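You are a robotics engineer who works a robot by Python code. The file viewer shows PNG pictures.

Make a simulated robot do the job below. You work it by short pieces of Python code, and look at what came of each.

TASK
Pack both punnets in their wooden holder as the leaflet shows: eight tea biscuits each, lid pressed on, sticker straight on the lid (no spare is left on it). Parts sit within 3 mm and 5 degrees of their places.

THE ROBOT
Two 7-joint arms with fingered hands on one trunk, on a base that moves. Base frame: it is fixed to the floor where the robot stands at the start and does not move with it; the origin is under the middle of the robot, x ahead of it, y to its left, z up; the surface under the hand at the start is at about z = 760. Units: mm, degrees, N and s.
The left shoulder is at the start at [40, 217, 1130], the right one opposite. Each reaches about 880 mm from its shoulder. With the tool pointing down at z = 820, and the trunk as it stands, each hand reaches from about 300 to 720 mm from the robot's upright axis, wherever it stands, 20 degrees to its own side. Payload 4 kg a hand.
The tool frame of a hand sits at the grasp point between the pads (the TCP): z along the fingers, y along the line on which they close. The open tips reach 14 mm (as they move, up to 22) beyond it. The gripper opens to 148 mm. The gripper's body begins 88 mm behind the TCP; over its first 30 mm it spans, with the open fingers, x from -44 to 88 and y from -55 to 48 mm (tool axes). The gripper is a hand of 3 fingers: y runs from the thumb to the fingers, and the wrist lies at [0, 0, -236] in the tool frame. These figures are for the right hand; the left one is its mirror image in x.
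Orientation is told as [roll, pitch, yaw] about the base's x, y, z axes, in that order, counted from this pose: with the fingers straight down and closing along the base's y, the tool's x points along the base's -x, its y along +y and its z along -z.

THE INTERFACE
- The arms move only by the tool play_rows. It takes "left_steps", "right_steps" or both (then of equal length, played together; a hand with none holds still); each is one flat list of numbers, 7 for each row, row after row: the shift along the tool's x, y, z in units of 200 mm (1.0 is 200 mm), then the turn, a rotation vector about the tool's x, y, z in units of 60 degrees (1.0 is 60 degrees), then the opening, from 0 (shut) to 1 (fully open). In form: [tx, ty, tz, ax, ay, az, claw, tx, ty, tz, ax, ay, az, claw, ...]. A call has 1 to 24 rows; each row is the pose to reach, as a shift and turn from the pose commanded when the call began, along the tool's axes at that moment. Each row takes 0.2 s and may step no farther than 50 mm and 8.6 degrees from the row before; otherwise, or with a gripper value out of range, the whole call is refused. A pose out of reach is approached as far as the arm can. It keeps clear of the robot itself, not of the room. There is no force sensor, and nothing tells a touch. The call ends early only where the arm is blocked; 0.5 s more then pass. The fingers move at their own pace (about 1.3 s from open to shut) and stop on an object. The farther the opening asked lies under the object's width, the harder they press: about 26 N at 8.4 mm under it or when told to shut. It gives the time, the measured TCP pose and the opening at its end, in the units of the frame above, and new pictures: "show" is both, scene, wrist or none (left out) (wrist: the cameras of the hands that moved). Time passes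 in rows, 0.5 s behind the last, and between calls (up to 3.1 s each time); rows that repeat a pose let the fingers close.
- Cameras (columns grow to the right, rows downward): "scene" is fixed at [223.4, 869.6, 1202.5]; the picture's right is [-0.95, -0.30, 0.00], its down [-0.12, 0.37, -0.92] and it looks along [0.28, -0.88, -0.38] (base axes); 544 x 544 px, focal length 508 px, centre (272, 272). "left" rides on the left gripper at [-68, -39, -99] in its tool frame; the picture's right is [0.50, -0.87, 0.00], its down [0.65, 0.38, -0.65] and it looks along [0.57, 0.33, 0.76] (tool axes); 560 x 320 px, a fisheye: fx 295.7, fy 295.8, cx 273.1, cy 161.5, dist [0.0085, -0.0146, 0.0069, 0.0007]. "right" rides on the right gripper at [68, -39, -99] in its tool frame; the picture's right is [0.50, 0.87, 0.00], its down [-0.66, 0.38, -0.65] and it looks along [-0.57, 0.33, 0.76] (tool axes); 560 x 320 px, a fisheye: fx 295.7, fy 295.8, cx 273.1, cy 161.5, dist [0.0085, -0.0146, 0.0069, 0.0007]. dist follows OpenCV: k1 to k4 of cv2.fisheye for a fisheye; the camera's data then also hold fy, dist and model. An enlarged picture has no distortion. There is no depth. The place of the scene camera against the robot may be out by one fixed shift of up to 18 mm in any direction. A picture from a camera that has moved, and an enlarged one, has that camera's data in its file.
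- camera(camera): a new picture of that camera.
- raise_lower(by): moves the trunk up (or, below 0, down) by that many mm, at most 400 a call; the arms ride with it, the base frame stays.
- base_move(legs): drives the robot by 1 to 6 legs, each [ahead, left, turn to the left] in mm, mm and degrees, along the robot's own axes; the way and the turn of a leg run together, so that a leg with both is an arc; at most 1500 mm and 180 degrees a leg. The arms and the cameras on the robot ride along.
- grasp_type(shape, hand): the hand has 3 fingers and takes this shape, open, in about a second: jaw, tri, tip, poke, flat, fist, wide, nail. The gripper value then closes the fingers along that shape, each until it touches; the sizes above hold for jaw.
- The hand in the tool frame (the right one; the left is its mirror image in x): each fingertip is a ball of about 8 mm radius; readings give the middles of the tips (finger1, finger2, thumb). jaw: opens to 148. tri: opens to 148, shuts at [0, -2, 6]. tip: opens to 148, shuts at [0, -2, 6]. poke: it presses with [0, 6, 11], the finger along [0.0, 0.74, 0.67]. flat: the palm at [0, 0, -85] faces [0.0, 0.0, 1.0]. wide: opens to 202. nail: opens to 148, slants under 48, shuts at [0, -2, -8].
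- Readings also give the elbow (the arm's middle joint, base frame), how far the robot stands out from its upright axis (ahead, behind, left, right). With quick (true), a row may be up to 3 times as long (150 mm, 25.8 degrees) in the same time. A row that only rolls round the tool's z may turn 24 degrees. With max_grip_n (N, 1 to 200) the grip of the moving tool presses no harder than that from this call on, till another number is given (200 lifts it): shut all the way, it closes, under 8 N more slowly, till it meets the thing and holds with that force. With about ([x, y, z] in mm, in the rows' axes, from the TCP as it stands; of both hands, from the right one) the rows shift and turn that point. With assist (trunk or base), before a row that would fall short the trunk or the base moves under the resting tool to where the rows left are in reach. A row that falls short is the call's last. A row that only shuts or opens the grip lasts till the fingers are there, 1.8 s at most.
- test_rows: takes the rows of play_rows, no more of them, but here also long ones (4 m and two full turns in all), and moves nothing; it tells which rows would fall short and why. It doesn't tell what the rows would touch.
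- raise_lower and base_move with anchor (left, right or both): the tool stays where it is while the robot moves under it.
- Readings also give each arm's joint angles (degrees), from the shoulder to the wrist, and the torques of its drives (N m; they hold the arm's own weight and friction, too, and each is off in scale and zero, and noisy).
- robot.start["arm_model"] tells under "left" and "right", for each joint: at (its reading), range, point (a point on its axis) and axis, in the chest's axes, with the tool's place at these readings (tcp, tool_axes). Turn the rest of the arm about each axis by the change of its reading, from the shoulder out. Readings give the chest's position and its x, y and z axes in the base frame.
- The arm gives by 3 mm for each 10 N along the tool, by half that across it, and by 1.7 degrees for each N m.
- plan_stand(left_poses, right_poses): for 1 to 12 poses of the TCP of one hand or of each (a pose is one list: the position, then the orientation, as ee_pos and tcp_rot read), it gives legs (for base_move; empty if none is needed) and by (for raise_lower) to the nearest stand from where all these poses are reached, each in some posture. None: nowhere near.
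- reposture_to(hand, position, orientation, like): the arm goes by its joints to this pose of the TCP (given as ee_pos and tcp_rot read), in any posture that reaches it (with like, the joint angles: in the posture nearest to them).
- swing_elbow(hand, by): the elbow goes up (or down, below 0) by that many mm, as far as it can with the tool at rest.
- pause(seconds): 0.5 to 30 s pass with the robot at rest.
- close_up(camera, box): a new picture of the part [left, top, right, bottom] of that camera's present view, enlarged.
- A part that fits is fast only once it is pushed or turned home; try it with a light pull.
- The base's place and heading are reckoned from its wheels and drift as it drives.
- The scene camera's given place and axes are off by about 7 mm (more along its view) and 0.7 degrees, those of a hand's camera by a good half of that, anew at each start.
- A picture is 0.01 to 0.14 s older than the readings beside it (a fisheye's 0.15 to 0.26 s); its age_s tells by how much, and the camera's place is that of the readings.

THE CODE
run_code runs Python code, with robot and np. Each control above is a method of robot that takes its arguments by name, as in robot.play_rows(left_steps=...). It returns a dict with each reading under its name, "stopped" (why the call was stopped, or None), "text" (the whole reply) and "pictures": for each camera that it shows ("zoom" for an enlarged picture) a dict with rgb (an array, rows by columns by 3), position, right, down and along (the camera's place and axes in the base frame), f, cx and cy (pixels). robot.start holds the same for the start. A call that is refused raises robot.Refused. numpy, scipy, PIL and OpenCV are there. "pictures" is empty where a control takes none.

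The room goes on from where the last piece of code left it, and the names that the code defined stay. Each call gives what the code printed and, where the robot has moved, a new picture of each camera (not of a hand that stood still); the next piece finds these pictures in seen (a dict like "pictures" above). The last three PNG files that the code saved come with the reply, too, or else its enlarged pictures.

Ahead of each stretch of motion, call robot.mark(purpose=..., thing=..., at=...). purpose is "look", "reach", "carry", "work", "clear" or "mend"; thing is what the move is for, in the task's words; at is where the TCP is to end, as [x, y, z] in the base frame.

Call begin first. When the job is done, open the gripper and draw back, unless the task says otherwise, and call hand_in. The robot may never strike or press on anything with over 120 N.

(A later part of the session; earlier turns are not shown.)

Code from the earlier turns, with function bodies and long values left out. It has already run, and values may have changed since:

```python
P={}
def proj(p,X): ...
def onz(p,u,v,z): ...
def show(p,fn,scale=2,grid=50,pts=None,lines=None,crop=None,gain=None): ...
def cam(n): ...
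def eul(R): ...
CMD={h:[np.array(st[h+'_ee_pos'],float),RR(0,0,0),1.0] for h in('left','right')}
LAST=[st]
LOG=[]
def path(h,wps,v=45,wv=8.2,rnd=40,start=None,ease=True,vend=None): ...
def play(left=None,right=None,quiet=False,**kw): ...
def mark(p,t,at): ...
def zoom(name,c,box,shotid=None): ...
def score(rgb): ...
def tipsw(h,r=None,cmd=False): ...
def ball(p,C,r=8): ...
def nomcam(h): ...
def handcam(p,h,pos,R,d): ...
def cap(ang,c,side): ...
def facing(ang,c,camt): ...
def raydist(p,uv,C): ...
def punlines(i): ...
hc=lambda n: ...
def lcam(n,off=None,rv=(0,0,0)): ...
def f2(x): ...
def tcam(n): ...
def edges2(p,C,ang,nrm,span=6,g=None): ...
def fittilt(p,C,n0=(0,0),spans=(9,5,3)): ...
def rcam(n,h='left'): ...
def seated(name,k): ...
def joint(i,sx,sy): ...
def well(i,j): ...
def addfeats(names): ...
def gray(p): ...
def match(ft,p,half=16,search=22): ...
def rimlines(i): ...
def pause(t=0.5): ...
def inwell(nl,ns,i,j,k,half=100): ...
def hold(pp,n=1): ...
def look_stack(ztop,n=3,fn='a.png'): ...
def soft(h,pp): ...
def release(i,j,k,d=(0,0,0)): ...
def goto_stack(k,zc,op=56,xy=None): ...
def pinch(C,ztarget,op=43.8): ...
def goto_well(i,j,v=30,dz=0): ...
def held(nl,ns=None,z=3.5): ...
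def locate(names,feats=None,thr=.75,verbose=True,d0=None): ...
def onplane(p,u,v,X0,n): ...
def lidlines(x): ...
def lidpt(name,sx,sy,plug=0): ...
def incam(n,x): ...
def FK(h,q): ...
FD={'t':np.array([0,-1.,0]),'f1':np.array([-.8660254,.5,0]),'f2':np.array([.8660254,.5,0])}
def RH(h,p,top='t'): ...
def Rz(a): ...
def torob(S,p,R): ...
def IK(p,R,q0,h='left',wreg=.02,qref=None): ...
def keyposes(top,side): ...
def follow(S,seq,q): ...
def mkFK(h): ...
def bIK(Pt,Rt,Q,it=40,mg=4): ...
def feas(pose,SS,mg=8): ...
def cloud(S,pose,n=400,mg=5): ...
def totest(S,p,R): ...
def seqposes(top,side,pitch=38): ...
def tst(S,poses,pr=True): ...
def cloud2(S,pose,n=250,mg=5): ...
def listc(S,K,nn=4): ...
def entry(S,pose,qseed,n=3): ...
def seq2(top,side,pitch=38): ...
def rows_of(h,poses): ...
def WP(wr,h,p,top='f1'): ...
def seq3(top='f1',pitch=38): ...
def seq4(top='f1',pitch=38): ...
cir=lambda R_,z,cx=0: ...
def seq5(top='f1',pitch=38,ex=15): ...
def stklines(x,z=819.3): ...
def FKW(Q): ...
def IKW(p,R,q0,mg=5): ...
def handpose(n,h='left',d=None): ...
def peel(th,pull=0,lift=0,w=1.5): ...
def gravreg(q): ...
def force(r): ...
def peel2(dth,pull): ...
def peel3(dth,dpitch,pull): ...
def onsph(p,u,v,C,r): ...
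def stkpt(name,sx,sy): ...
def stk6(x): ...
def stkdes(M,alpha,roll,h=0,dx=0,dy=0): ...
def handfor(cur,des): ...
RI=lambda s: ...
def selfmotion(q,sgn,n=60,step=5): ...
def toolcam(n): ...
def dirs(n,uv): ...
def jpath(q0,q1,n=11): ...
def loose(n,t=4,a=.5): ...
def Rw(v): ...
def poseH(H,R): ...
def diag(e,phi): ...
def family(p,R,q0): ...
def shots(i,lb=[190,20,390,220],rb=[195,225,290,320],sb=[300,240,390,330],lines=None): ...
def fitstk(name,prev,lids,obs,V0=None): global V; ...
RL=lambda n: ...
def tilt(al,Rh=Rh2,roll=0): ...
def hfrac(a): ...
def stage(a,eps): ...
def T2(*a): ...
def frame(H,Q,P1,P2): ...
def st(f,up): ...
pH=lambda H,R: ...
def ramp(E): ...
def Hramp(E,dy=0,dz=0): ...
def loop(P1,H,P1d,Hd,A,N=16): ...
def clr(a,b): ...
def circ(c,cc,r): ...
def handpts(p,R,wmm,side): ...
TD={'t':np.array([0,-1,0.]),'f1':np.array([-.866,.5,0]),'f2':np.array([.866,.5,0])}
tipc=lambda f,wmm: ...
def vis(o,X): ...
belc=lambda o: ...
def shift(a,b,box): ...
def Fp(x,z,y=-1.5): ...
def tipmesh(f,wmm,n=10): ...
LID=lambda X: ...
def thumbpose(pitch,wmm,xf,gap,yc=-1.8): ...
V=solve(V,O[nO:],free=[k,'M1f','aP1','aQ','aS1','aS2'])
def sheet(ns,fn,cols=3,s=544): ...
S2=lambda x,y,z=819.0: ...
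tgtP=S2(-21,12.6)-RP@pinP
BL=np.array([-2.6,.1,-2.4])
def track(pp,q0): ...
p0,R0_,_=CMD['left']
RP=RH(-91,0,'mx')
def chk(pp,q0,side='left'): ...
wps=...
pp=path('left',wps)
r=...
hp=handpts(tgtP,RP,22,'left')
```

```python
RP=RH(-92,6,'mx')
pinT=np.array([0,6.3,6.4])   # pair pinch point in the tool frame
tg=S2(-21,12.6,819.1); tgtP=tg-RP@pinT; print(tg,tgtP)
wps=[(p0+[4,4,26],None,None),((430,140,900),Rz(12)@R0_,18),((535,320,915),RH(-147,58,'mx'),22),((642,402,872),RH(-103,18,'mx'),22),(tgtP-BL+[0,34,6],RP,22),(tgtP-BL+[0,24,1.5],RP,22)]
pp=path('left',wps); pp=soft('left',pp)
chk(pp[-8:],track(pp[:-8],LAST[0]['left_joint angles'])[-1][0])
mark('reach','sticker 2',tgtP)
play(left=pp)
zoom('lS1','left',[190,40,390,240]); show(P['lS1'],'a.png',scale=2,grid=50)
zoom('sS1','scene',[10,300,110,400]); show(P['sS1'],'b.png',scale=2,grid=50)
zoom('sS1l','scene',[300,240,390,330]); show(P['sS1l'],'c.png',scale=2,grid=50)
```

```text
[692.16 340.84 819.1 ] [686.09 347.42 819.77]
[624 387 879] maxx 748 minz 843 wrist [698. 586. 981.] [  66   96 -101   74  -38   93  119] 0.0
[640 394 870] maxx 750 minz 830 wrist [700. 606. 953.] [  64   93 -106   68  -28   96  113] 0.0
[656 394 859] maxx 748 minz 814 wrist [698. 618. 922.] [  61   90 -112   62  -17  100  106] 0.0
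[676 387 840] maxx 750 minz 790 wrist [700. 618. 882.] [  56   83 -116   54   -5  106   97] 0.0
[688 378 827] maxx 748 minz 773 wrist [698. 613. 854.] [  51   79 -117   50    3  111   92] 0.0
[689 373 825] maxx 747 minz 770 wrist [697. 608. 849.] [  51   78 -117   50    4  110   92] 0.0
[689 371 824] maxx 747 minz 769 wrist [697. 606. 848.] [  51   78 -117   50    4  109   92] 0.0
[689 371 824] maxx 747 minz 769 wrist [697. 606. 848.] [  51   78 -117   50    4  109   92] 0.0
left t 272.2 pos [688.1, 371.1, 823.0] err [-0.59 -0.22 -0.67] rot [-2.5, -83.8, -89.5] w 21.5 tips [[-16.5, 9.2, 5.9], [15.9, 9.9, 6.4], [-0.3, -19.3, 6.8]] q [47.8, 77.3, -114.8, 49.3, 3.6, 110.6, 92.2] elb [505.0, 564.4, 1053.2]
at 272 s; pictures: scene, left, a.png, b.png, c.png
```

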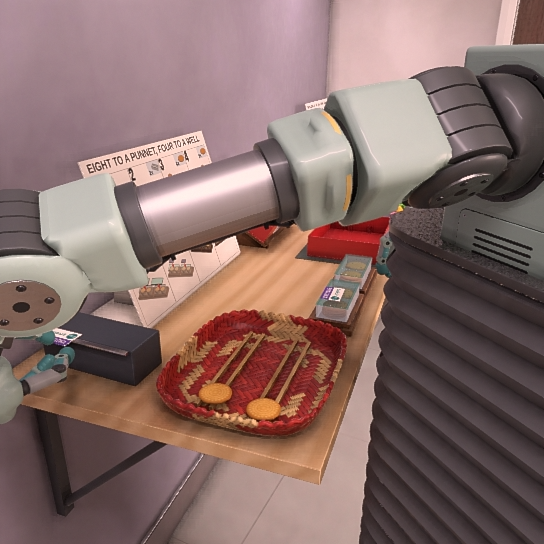

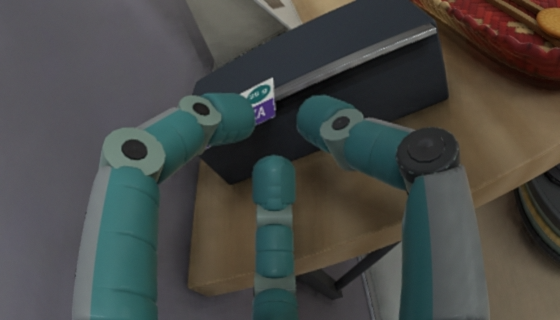

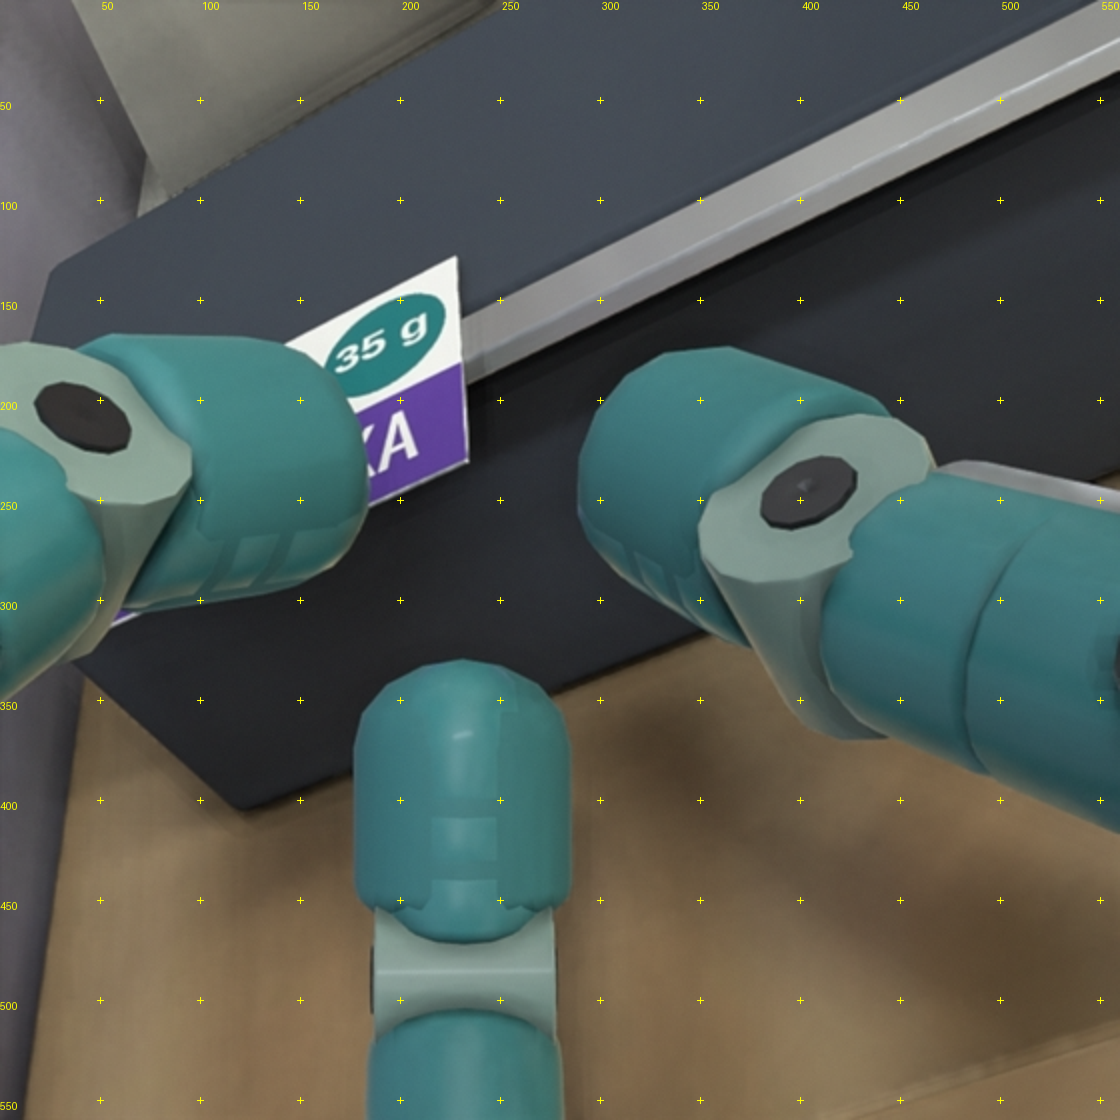

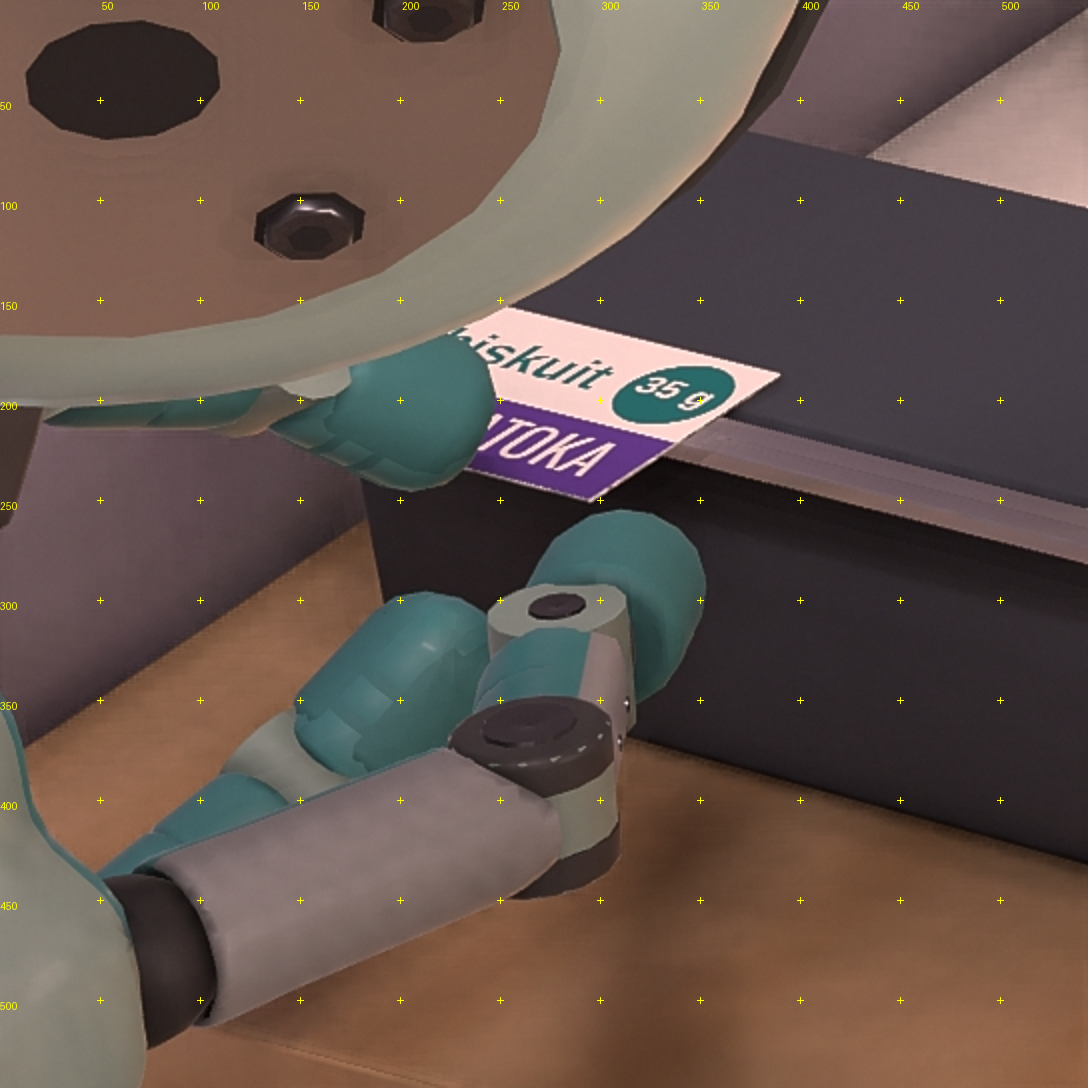

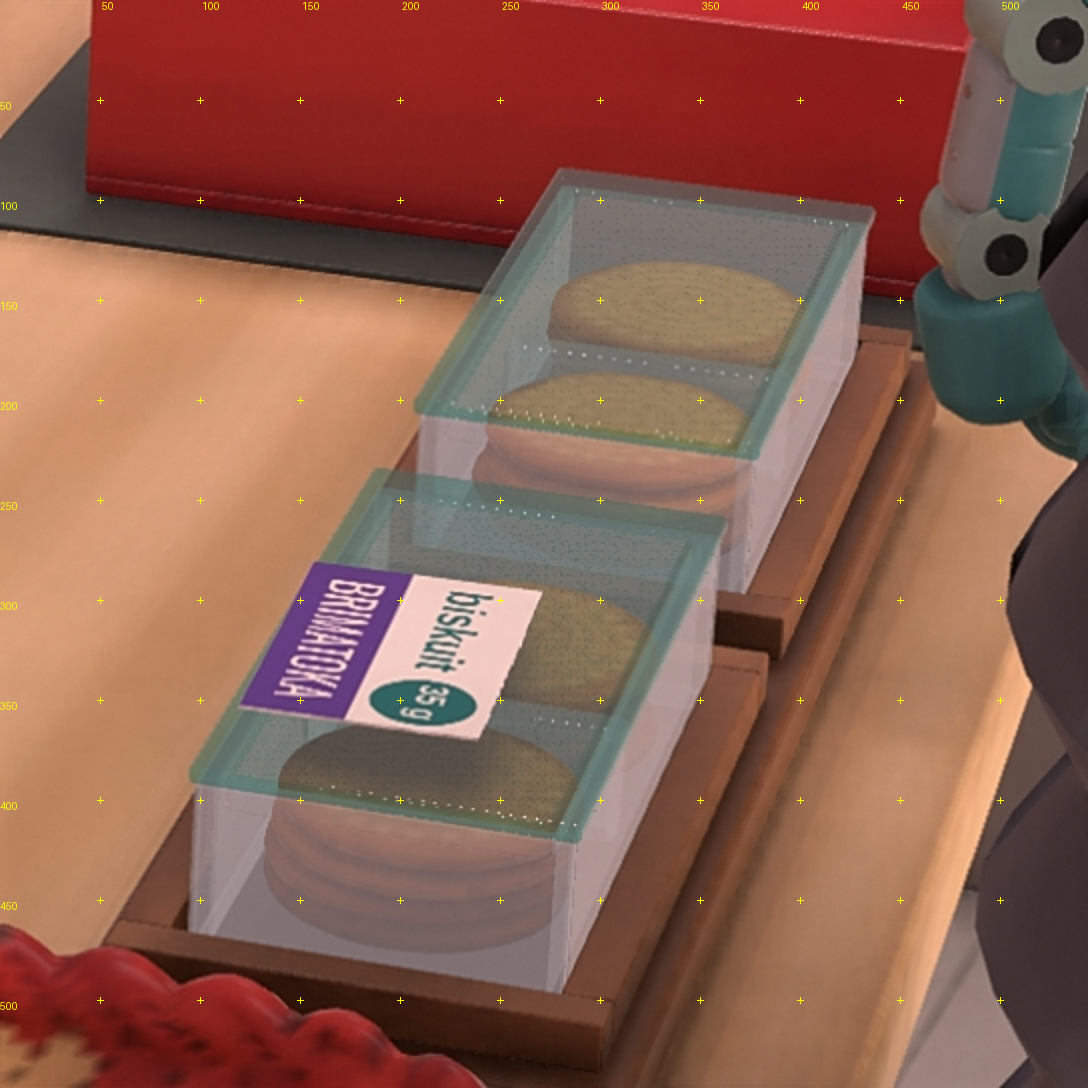

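```python
A_,e=T2(('lS1',457,257),('sS1',781,374)); print(A_,e,S2(-27,-18))
B_,e=T2(('lS1',468,461),('sS1',591,500)); print(B_,e,S2(-27,18))
print(np.linalg.norm(A_-B_))
ph,Rh=handpose('lS1'); print(ph,ph-CMD['left'][0],eul(Rh))
for uv in [(457,257),(468,461)]: print(onz(cam('lS1'),uv[0]/2,uv[1]/2,819.3))
tips=[ph+Rh@tipc(f,21.5) for f in ('f1','f2','t')]; print(np.round(tips,1))
import matplotlib
```

```text
[685.38 309.48 818.37] [0.1, 0.1] [684.12 310.71 819.  ]
[687.94 345.19 818.08] [0.1, 0.1] [686.54 346.63 819.  ]
35.800278915160156
[689.24 370.74 820.6 ] [ 0.55 -0.58 -3.07] [ -1.78 -84.16 -90.13]
[685.   311.36 819.3 ]
[687.4  347.13 819.3 ]
[[698.4 362.8 836.1]
 [698.4 366.1 803.8]
 [670.3 365.4 820. ]]
Traceback (most recent call last):
  File "code220", line 8, in <module>
    import matplotlib
ModuleNotFoundError: No module named 'matplotlib'
at 272 s; pictures: none, as the robot has not moved
```

```python
from scipy.spatial import ConvexHull
def tipout(n,ph,Rh,w):
    c=cam(n); out=[]
    for f in ('f1','f2','t'):
        ww=w[f] if isinstance(w,dict) else w
        X=tipmesh(f,ww)@Rh.T+ph; uv=proj(c,X); h=ConvexHull(uv).vertices; out.append(X[np.r_[h,h[0]]])
    return out
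show(cam('lS1'),'a.png',scale=2,grid=50,lines=tipout('lS1',ph,Rh,21.5))
show(cam('sS1'),'b.png',scale=2,grid=50,lines=tipout('sS1',ph,Rh,21.5))
```

```text
at 272 s; pictures: a.png, b.png
```

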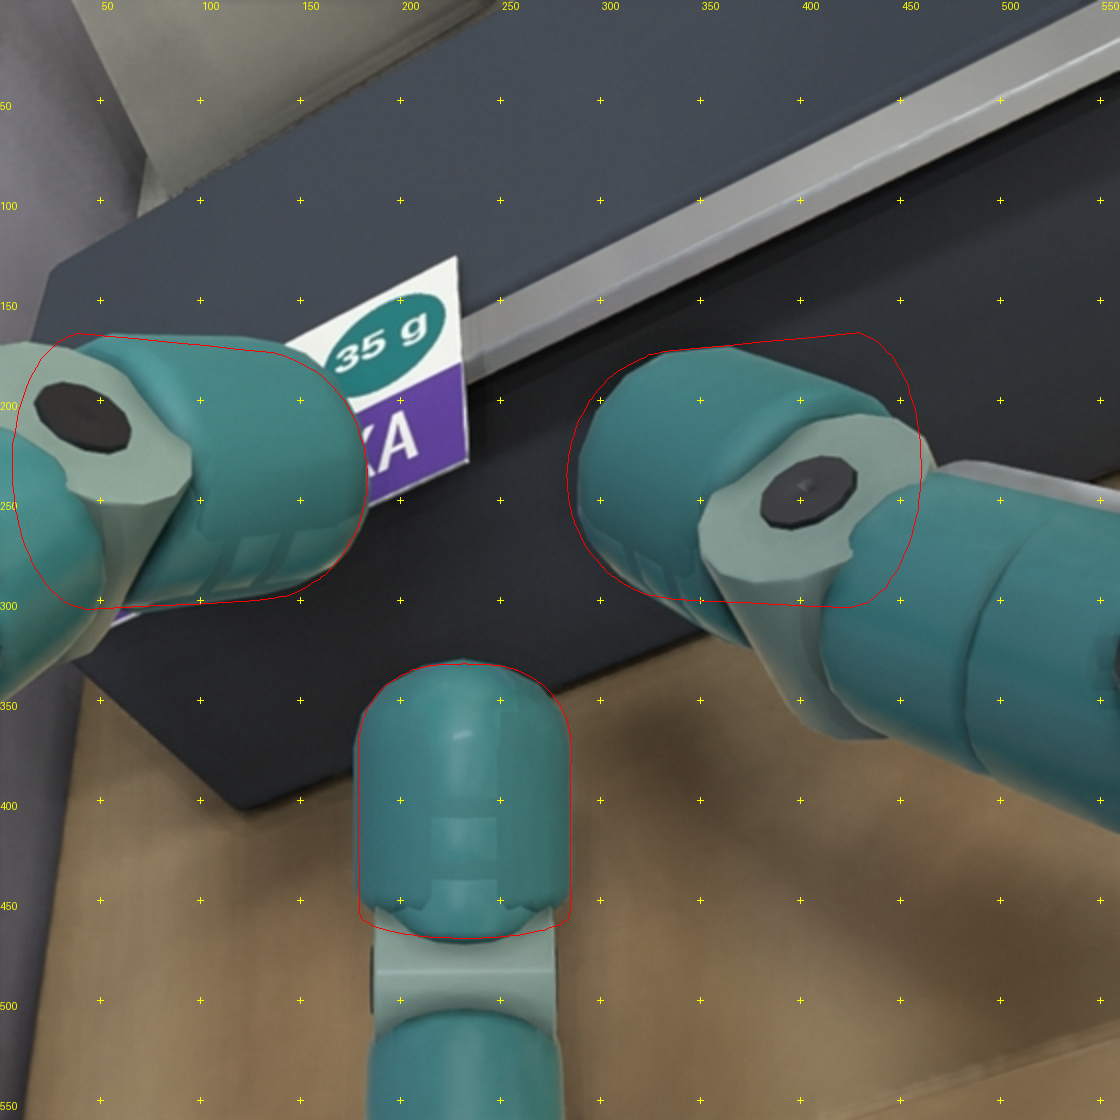

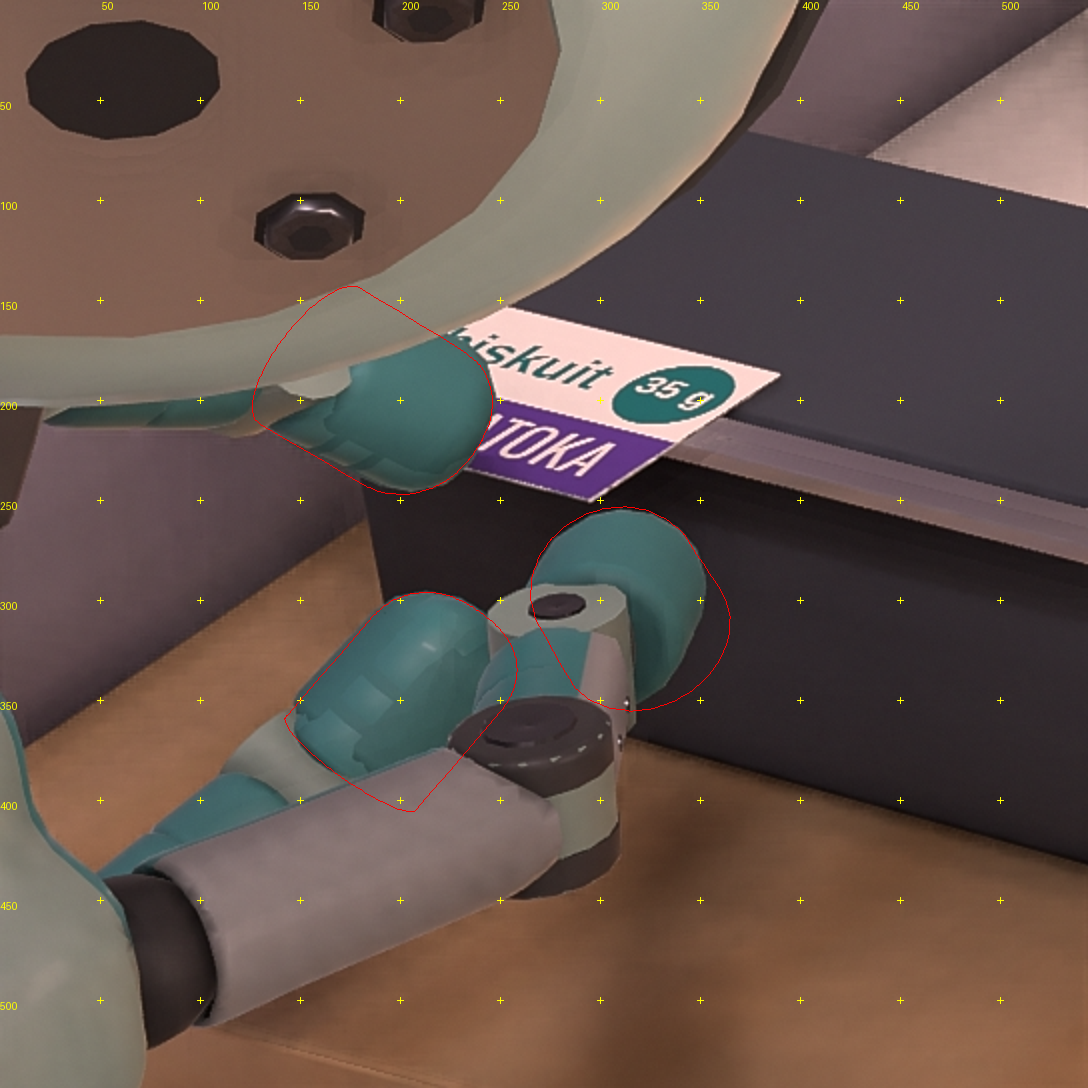

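```python
ey=(B_-A_); ey[2]=0; ey/=np.linalg.norm(ey); ex=np.cross(ey,[0,0,1.]); 
BL=ph-CMD['left'][0]
tg=B_+6.2*ex-5.4*ey; tg[2]=818.1
tgtP=tg-Rh@pinT; print(tg,tgtP,tgtP-BL)
cP=tgtP-BL
pp=path('left',[(cP,RP,20)],v=12); pp=soft('left',pp)
pp+= [(cP,RP,0.0)]
mark('reach','sticker 2',tgtP)
play(left=pp,max_grip_n=12)
zoom('lS2','left',[190,40,390,240]); show(P['lS2'],'a.png',scale=2,grid=50)
zoom('sS2','scene',[10,300,110,400]); show(P['sS2'],'b.png',scale=2,grid=50)
ph,Rh=handpose('lS2'); print(ph,ph-CMD['left'][0],eul(Rh))
```

```text
[693.74 339.36 818.1 ] [687.66 345.93 818.77] [687.1  346.51 821.84]
left t 274.8 pos [686.6, 344.9, 822.2] err [-0.5  -1.61  0.36] rot [-2.5, -83.8, -89.5] w 0.0 tips [[-5.5, 1.8, 5.8], [6.4, 3.1, 4.6], [-0.4, -3.9, 3.8]] q [50.4, 77.8, -114.1, 54.7, 5.5, 103.0, 95.0] elb [508.2, 563.8, 1057.2]
[686.51 345.05 819.26] [-0.59 -1.45 -2.58] [ -1.59 -84.06 -90.37]
at 275 s; pictures: scene, left, a.png, b.png
```

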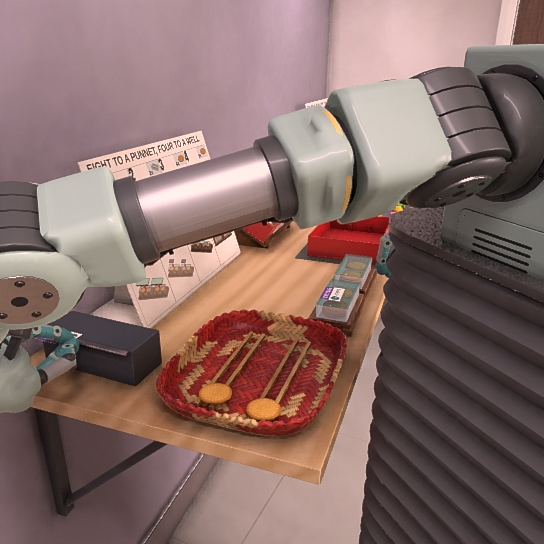

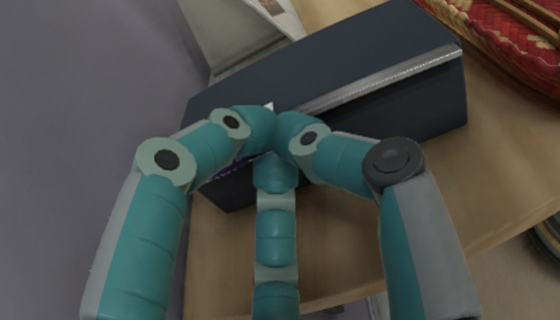

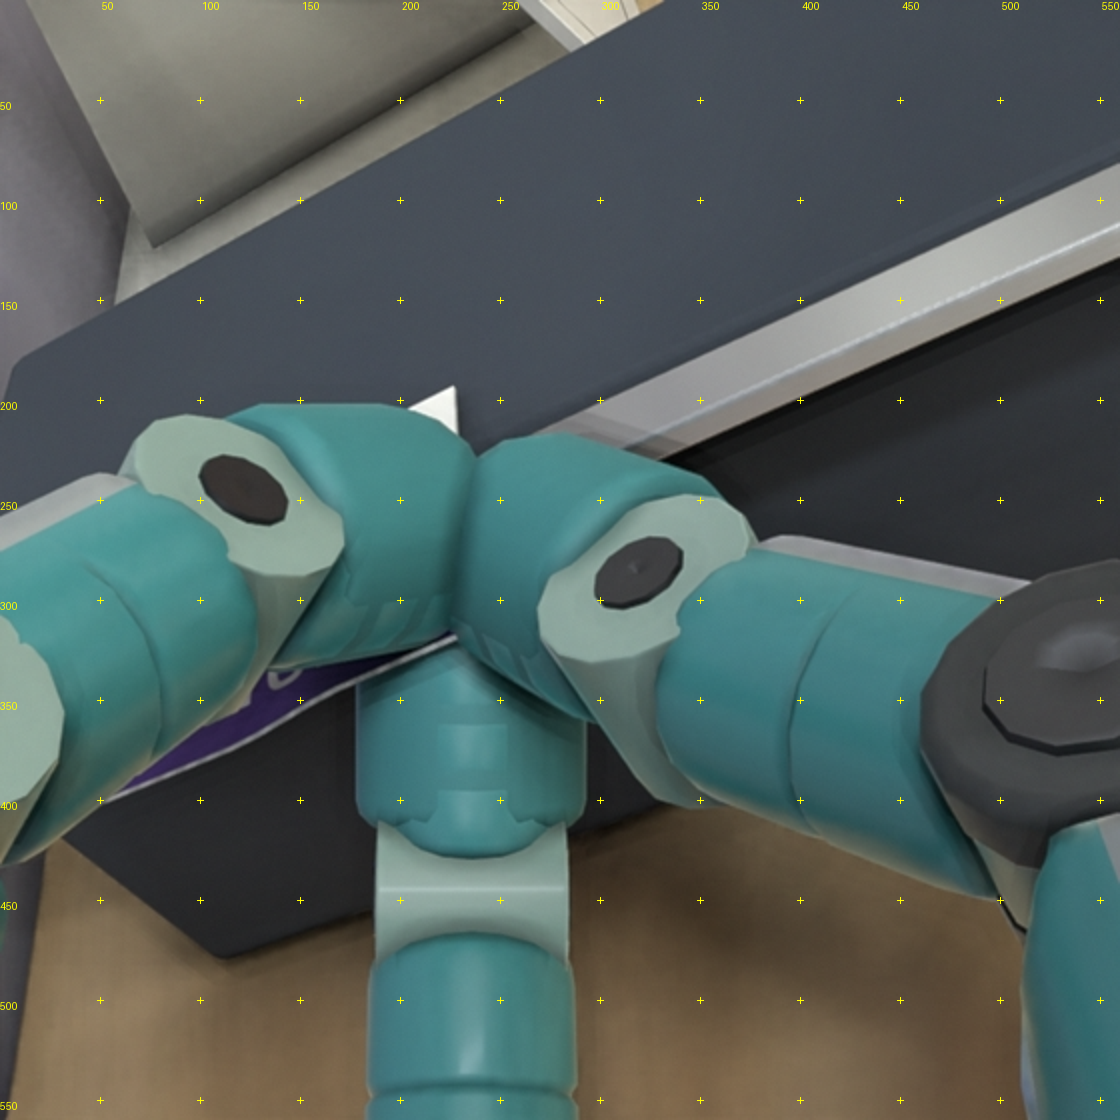

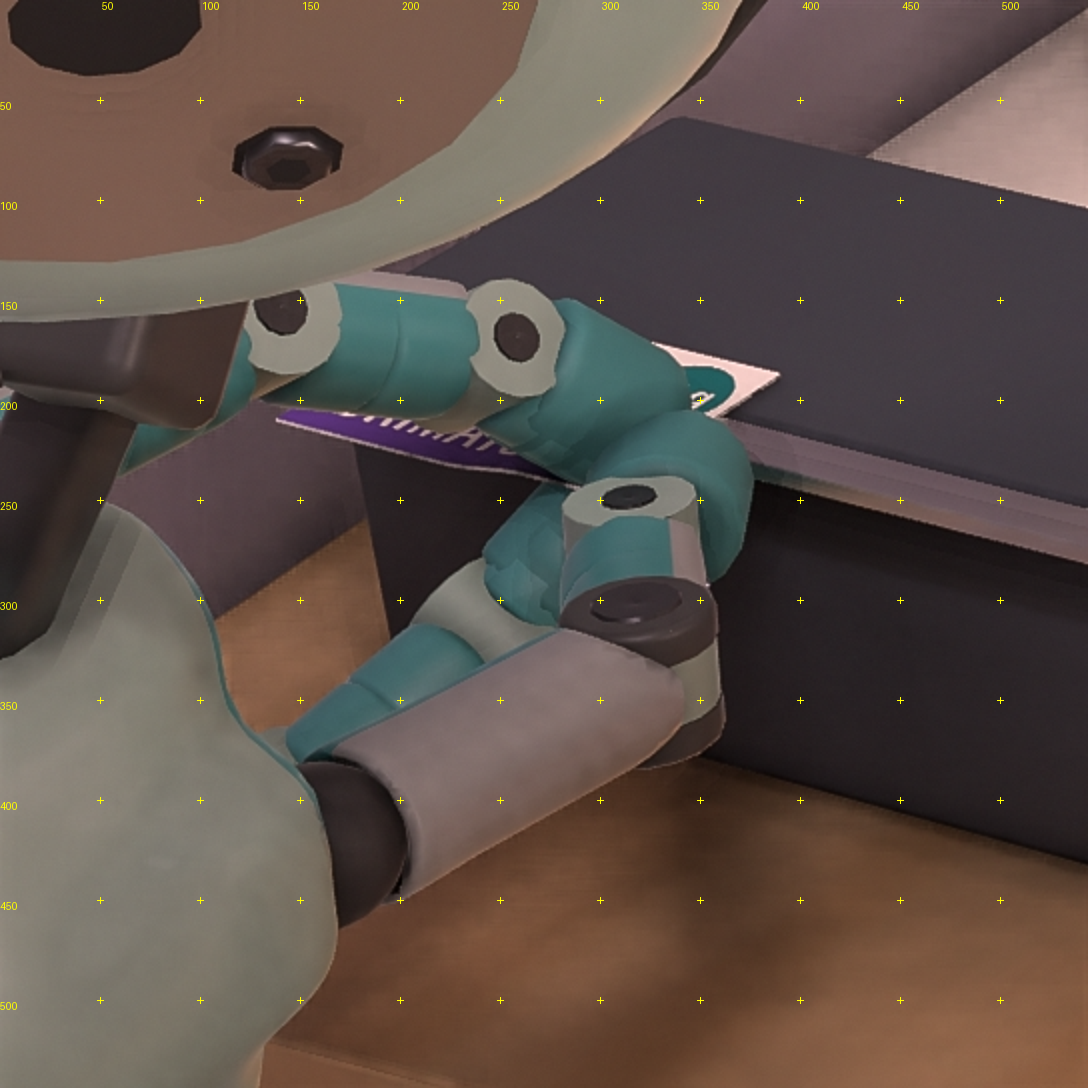

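```python
c0=CMD['left'][0].copy()
pp=[(c0+d,RP,0.0) for d in ([0.5,0,3],[1.2,-0.5,6],[2.2,-1,9],[3.5,-1.5,12])]
mark('work','sticker 2',c0+[3.5,-1.5,12])
play(left=pp)
zoom('lS3','left',[190,40,390,240]); show(P['lS3'],'a.png',scale=2,grid=50)
zoom('sS3','scene',[10,300,110,400]); show(P['sS3'],'b.png',scale=2,grid=50)
ph,Rh=handpose('lS3'); print(ph,ph-CMD['left'][0],eul(Rh))
```

```text
left t 276.3 pos [690.7, 346.3, 833.3] err [ 0.1   1.29 -0.54] rot [-3.2, -83.7, -89.0] w 0.0 tips [[-5.2, 2.7, 4.7], [6.7, 1.1, 6.4], [-0.4, -3.9, 3.8]] q [52.3, 79.2, -113.5, 56.1, 4.4, 101.5, 97.4] elb [504.5, 568.3, 1063.5]
[690.81 344.94 831.36] [ 0.21 -0.06 -2.48] [ -2.58 -84.04 -89.29]
at 276 s; pictures: scene, left, a.png, b.png
```

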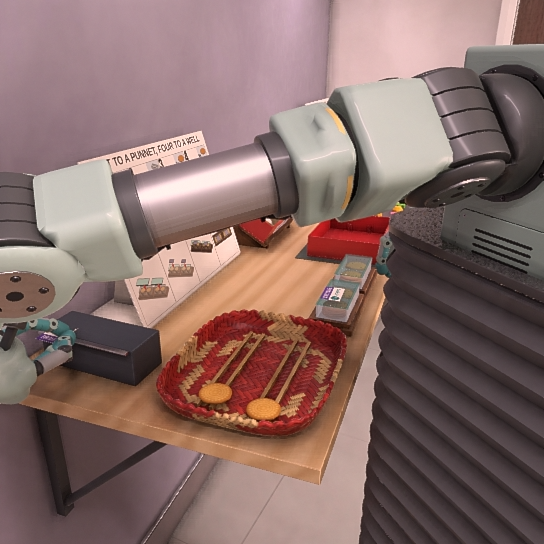

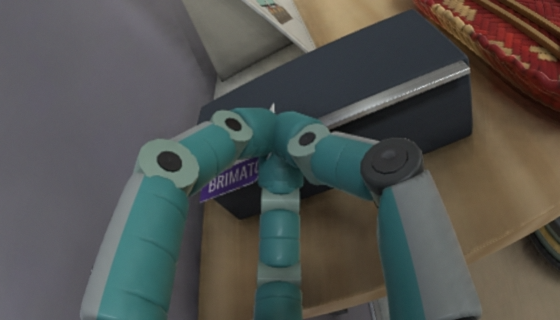

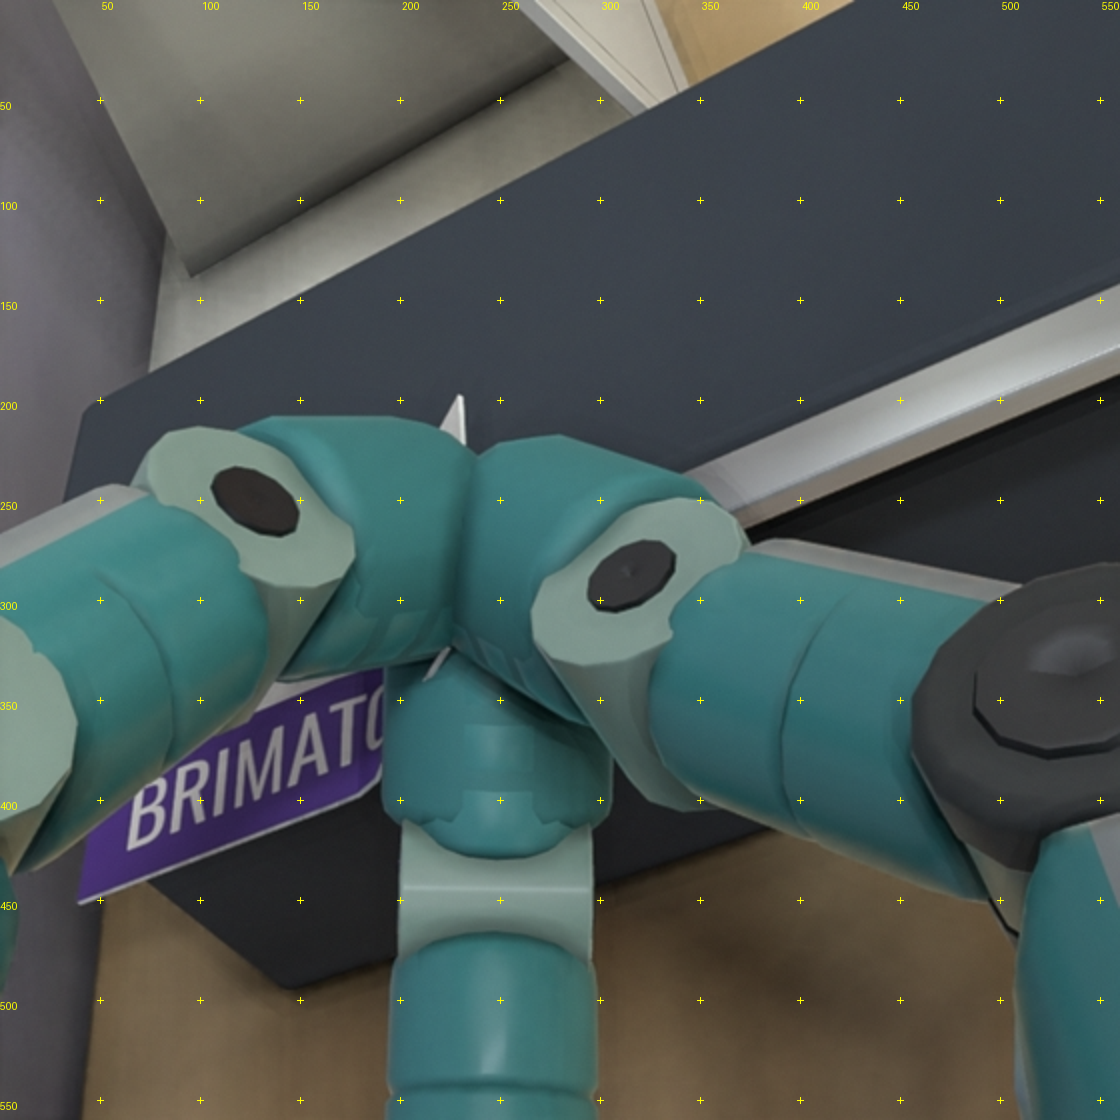

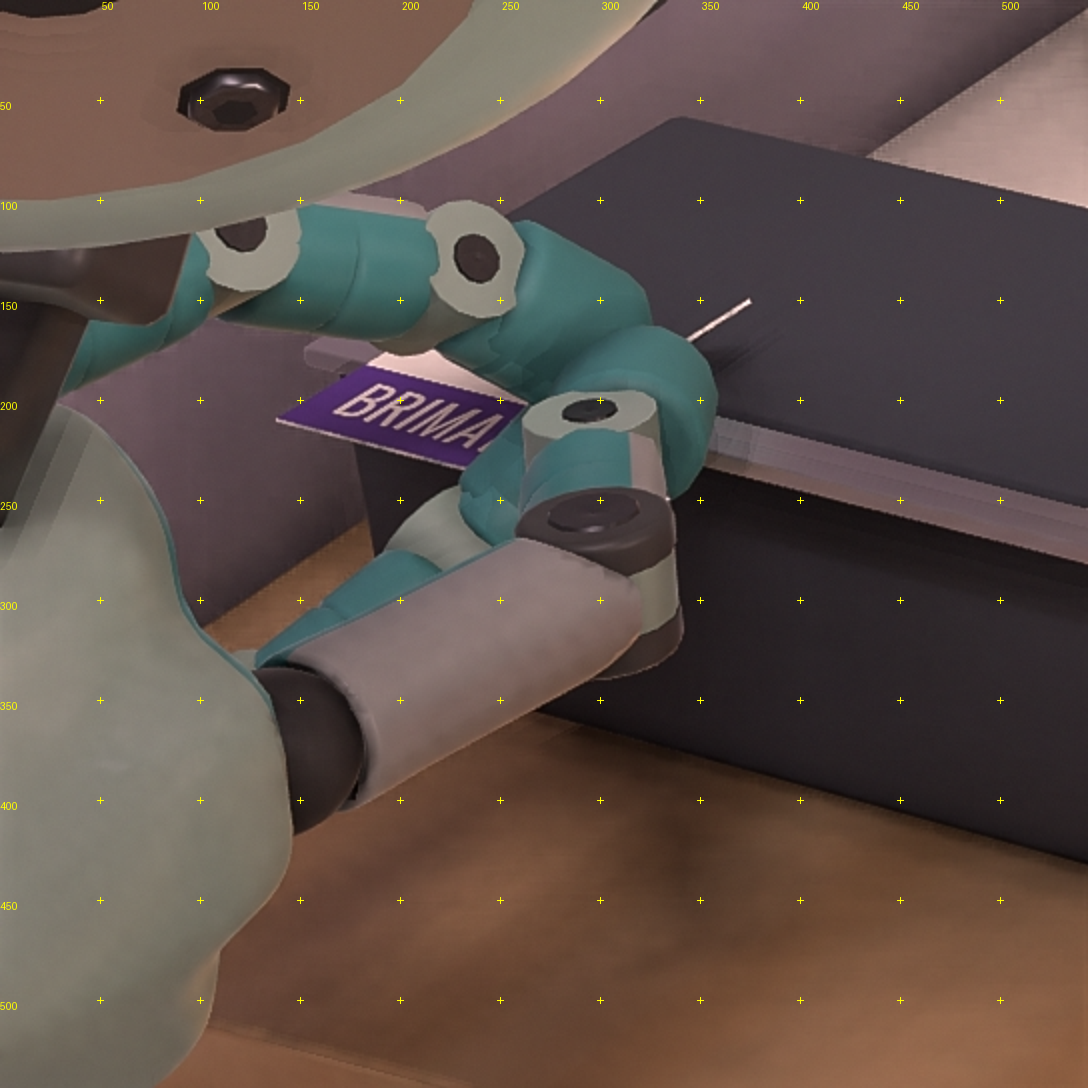

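```python
pp=[(c0+d,RP,0.0) for d in ([4.8,-1.5,16],[6.2,-1.5,20],[7.6,-1.5,24],[9,-1.5,28])]
mark('work','sticker 2',c0+[9,-1.5,28])
play(left=pp)
zoom('lS4','left',[170,60,370,260]); show(P['lS4'],'a.png',scale=2,grid=50)
zoom('sS4','scene',[10,290,110,390]); show(P['sS4'],'b.png',scale=2,grid=50)
ph,Rh=handpose('lS4'); print(ph,ph-CMD['left'][0],eul(Rh))
```

```text
left t 277.5 pos [696.1, 347.6, 849.5] err [-0.    2.59 -0.34] rot [-2.3, -83.8, -89.8] w 0.0 tips [[-4.8, 1.8, 4.8], [5.6, 3.2, 4.6], [-0.4, -3.9, 3.8]] q [54.7, 81.0, -112.7, 57.5, 2.9, 100.1, 100.2] elb [506.1, 575.6, 1073.4]
[696.87 345.82 847.71] [ 0.77  0.81 -2.13] [ -0.69 -84.05 -91.17]
at 278 s; pictures: scene, left, a.png, b.png
```

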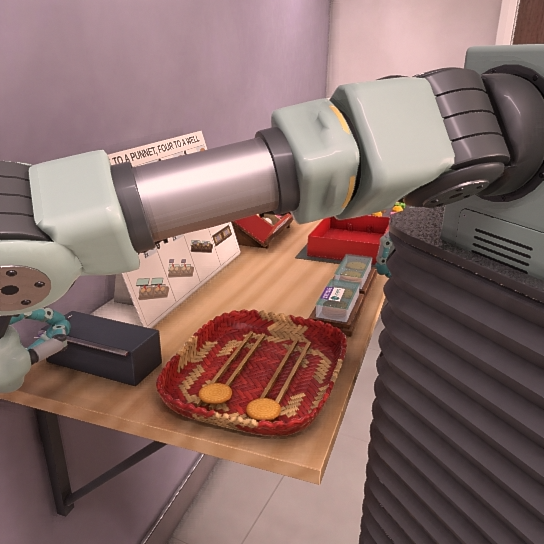

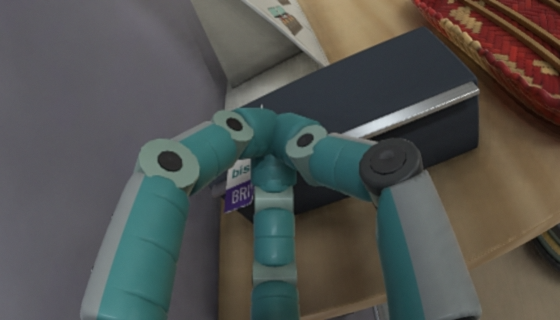

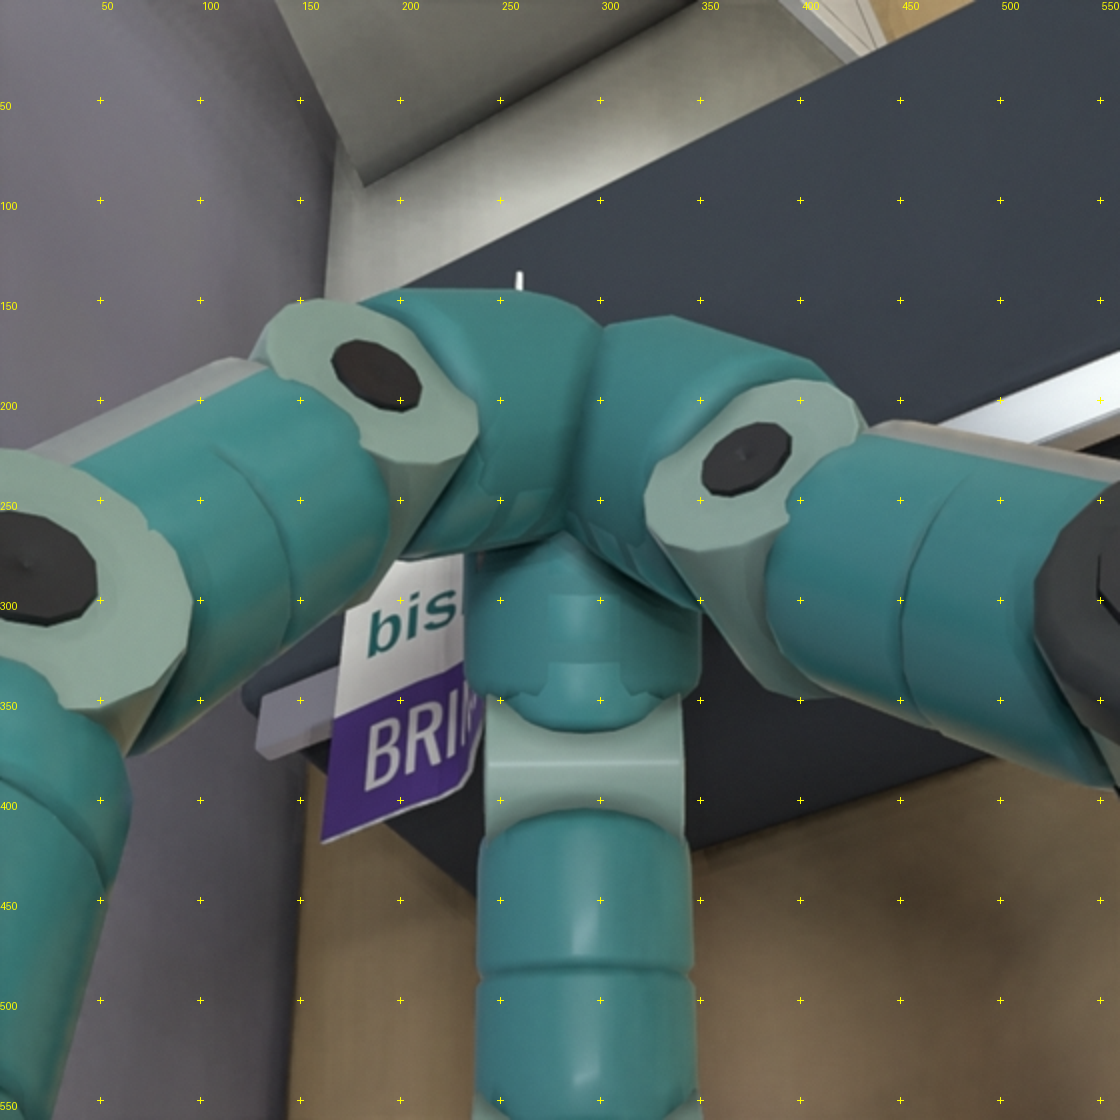

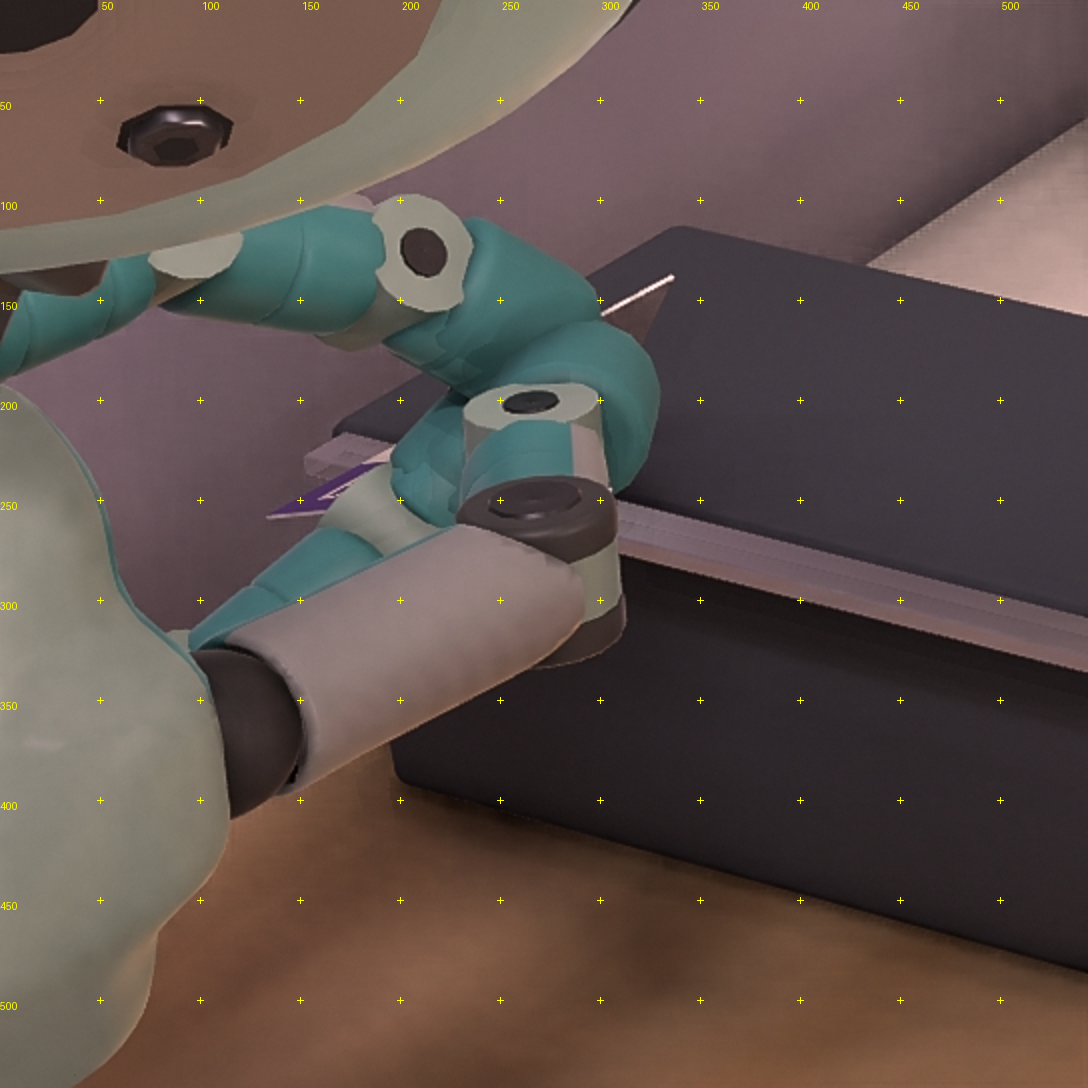

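```python
pp=[(c0+d,RP,0.0) for d in ([10.5,-1.5,33],[12,-1.5,39],[13,-1,46],[13,0,54],[12,1,62])]
mark('work','sticker 2',c0+[12,1,62])
play(left=pp)
zoom('lS5','left',[170,60,370,260]); show(P['lS5'],'a.png',scale=2,grid=50)
zoom('sS5','scene',[0,270,100,370]); show(P['sS5'],'b.png',scale=2,grid=50)
ph,Rh=handpose('lS5'); print(ph,ph-CMD['left'][0],eul(Rh))
```

```text
left t 279.1 pos [699.0, 347.1, 883.8] err [-0.1  -0.41 -0.04] rot [-2.7, -83.8, -89.3] w 0.0 tips [[-4.0, 2.9, 5.2], [5.6, 3.2, 4.6], [-0.4, -3.9, 3.8]] q [59.2, 85.5, -110.2, 62.0, -0.6, 96.1, 106.6] elb [493.5, 591.4, 1093.6]
[699.26 348.28 882.49] [ 0.16  0.77 -1.35] [ -1.94 -84.03 -89.89]
at 279 s; pictures: scene, left, a.png, b.png
```

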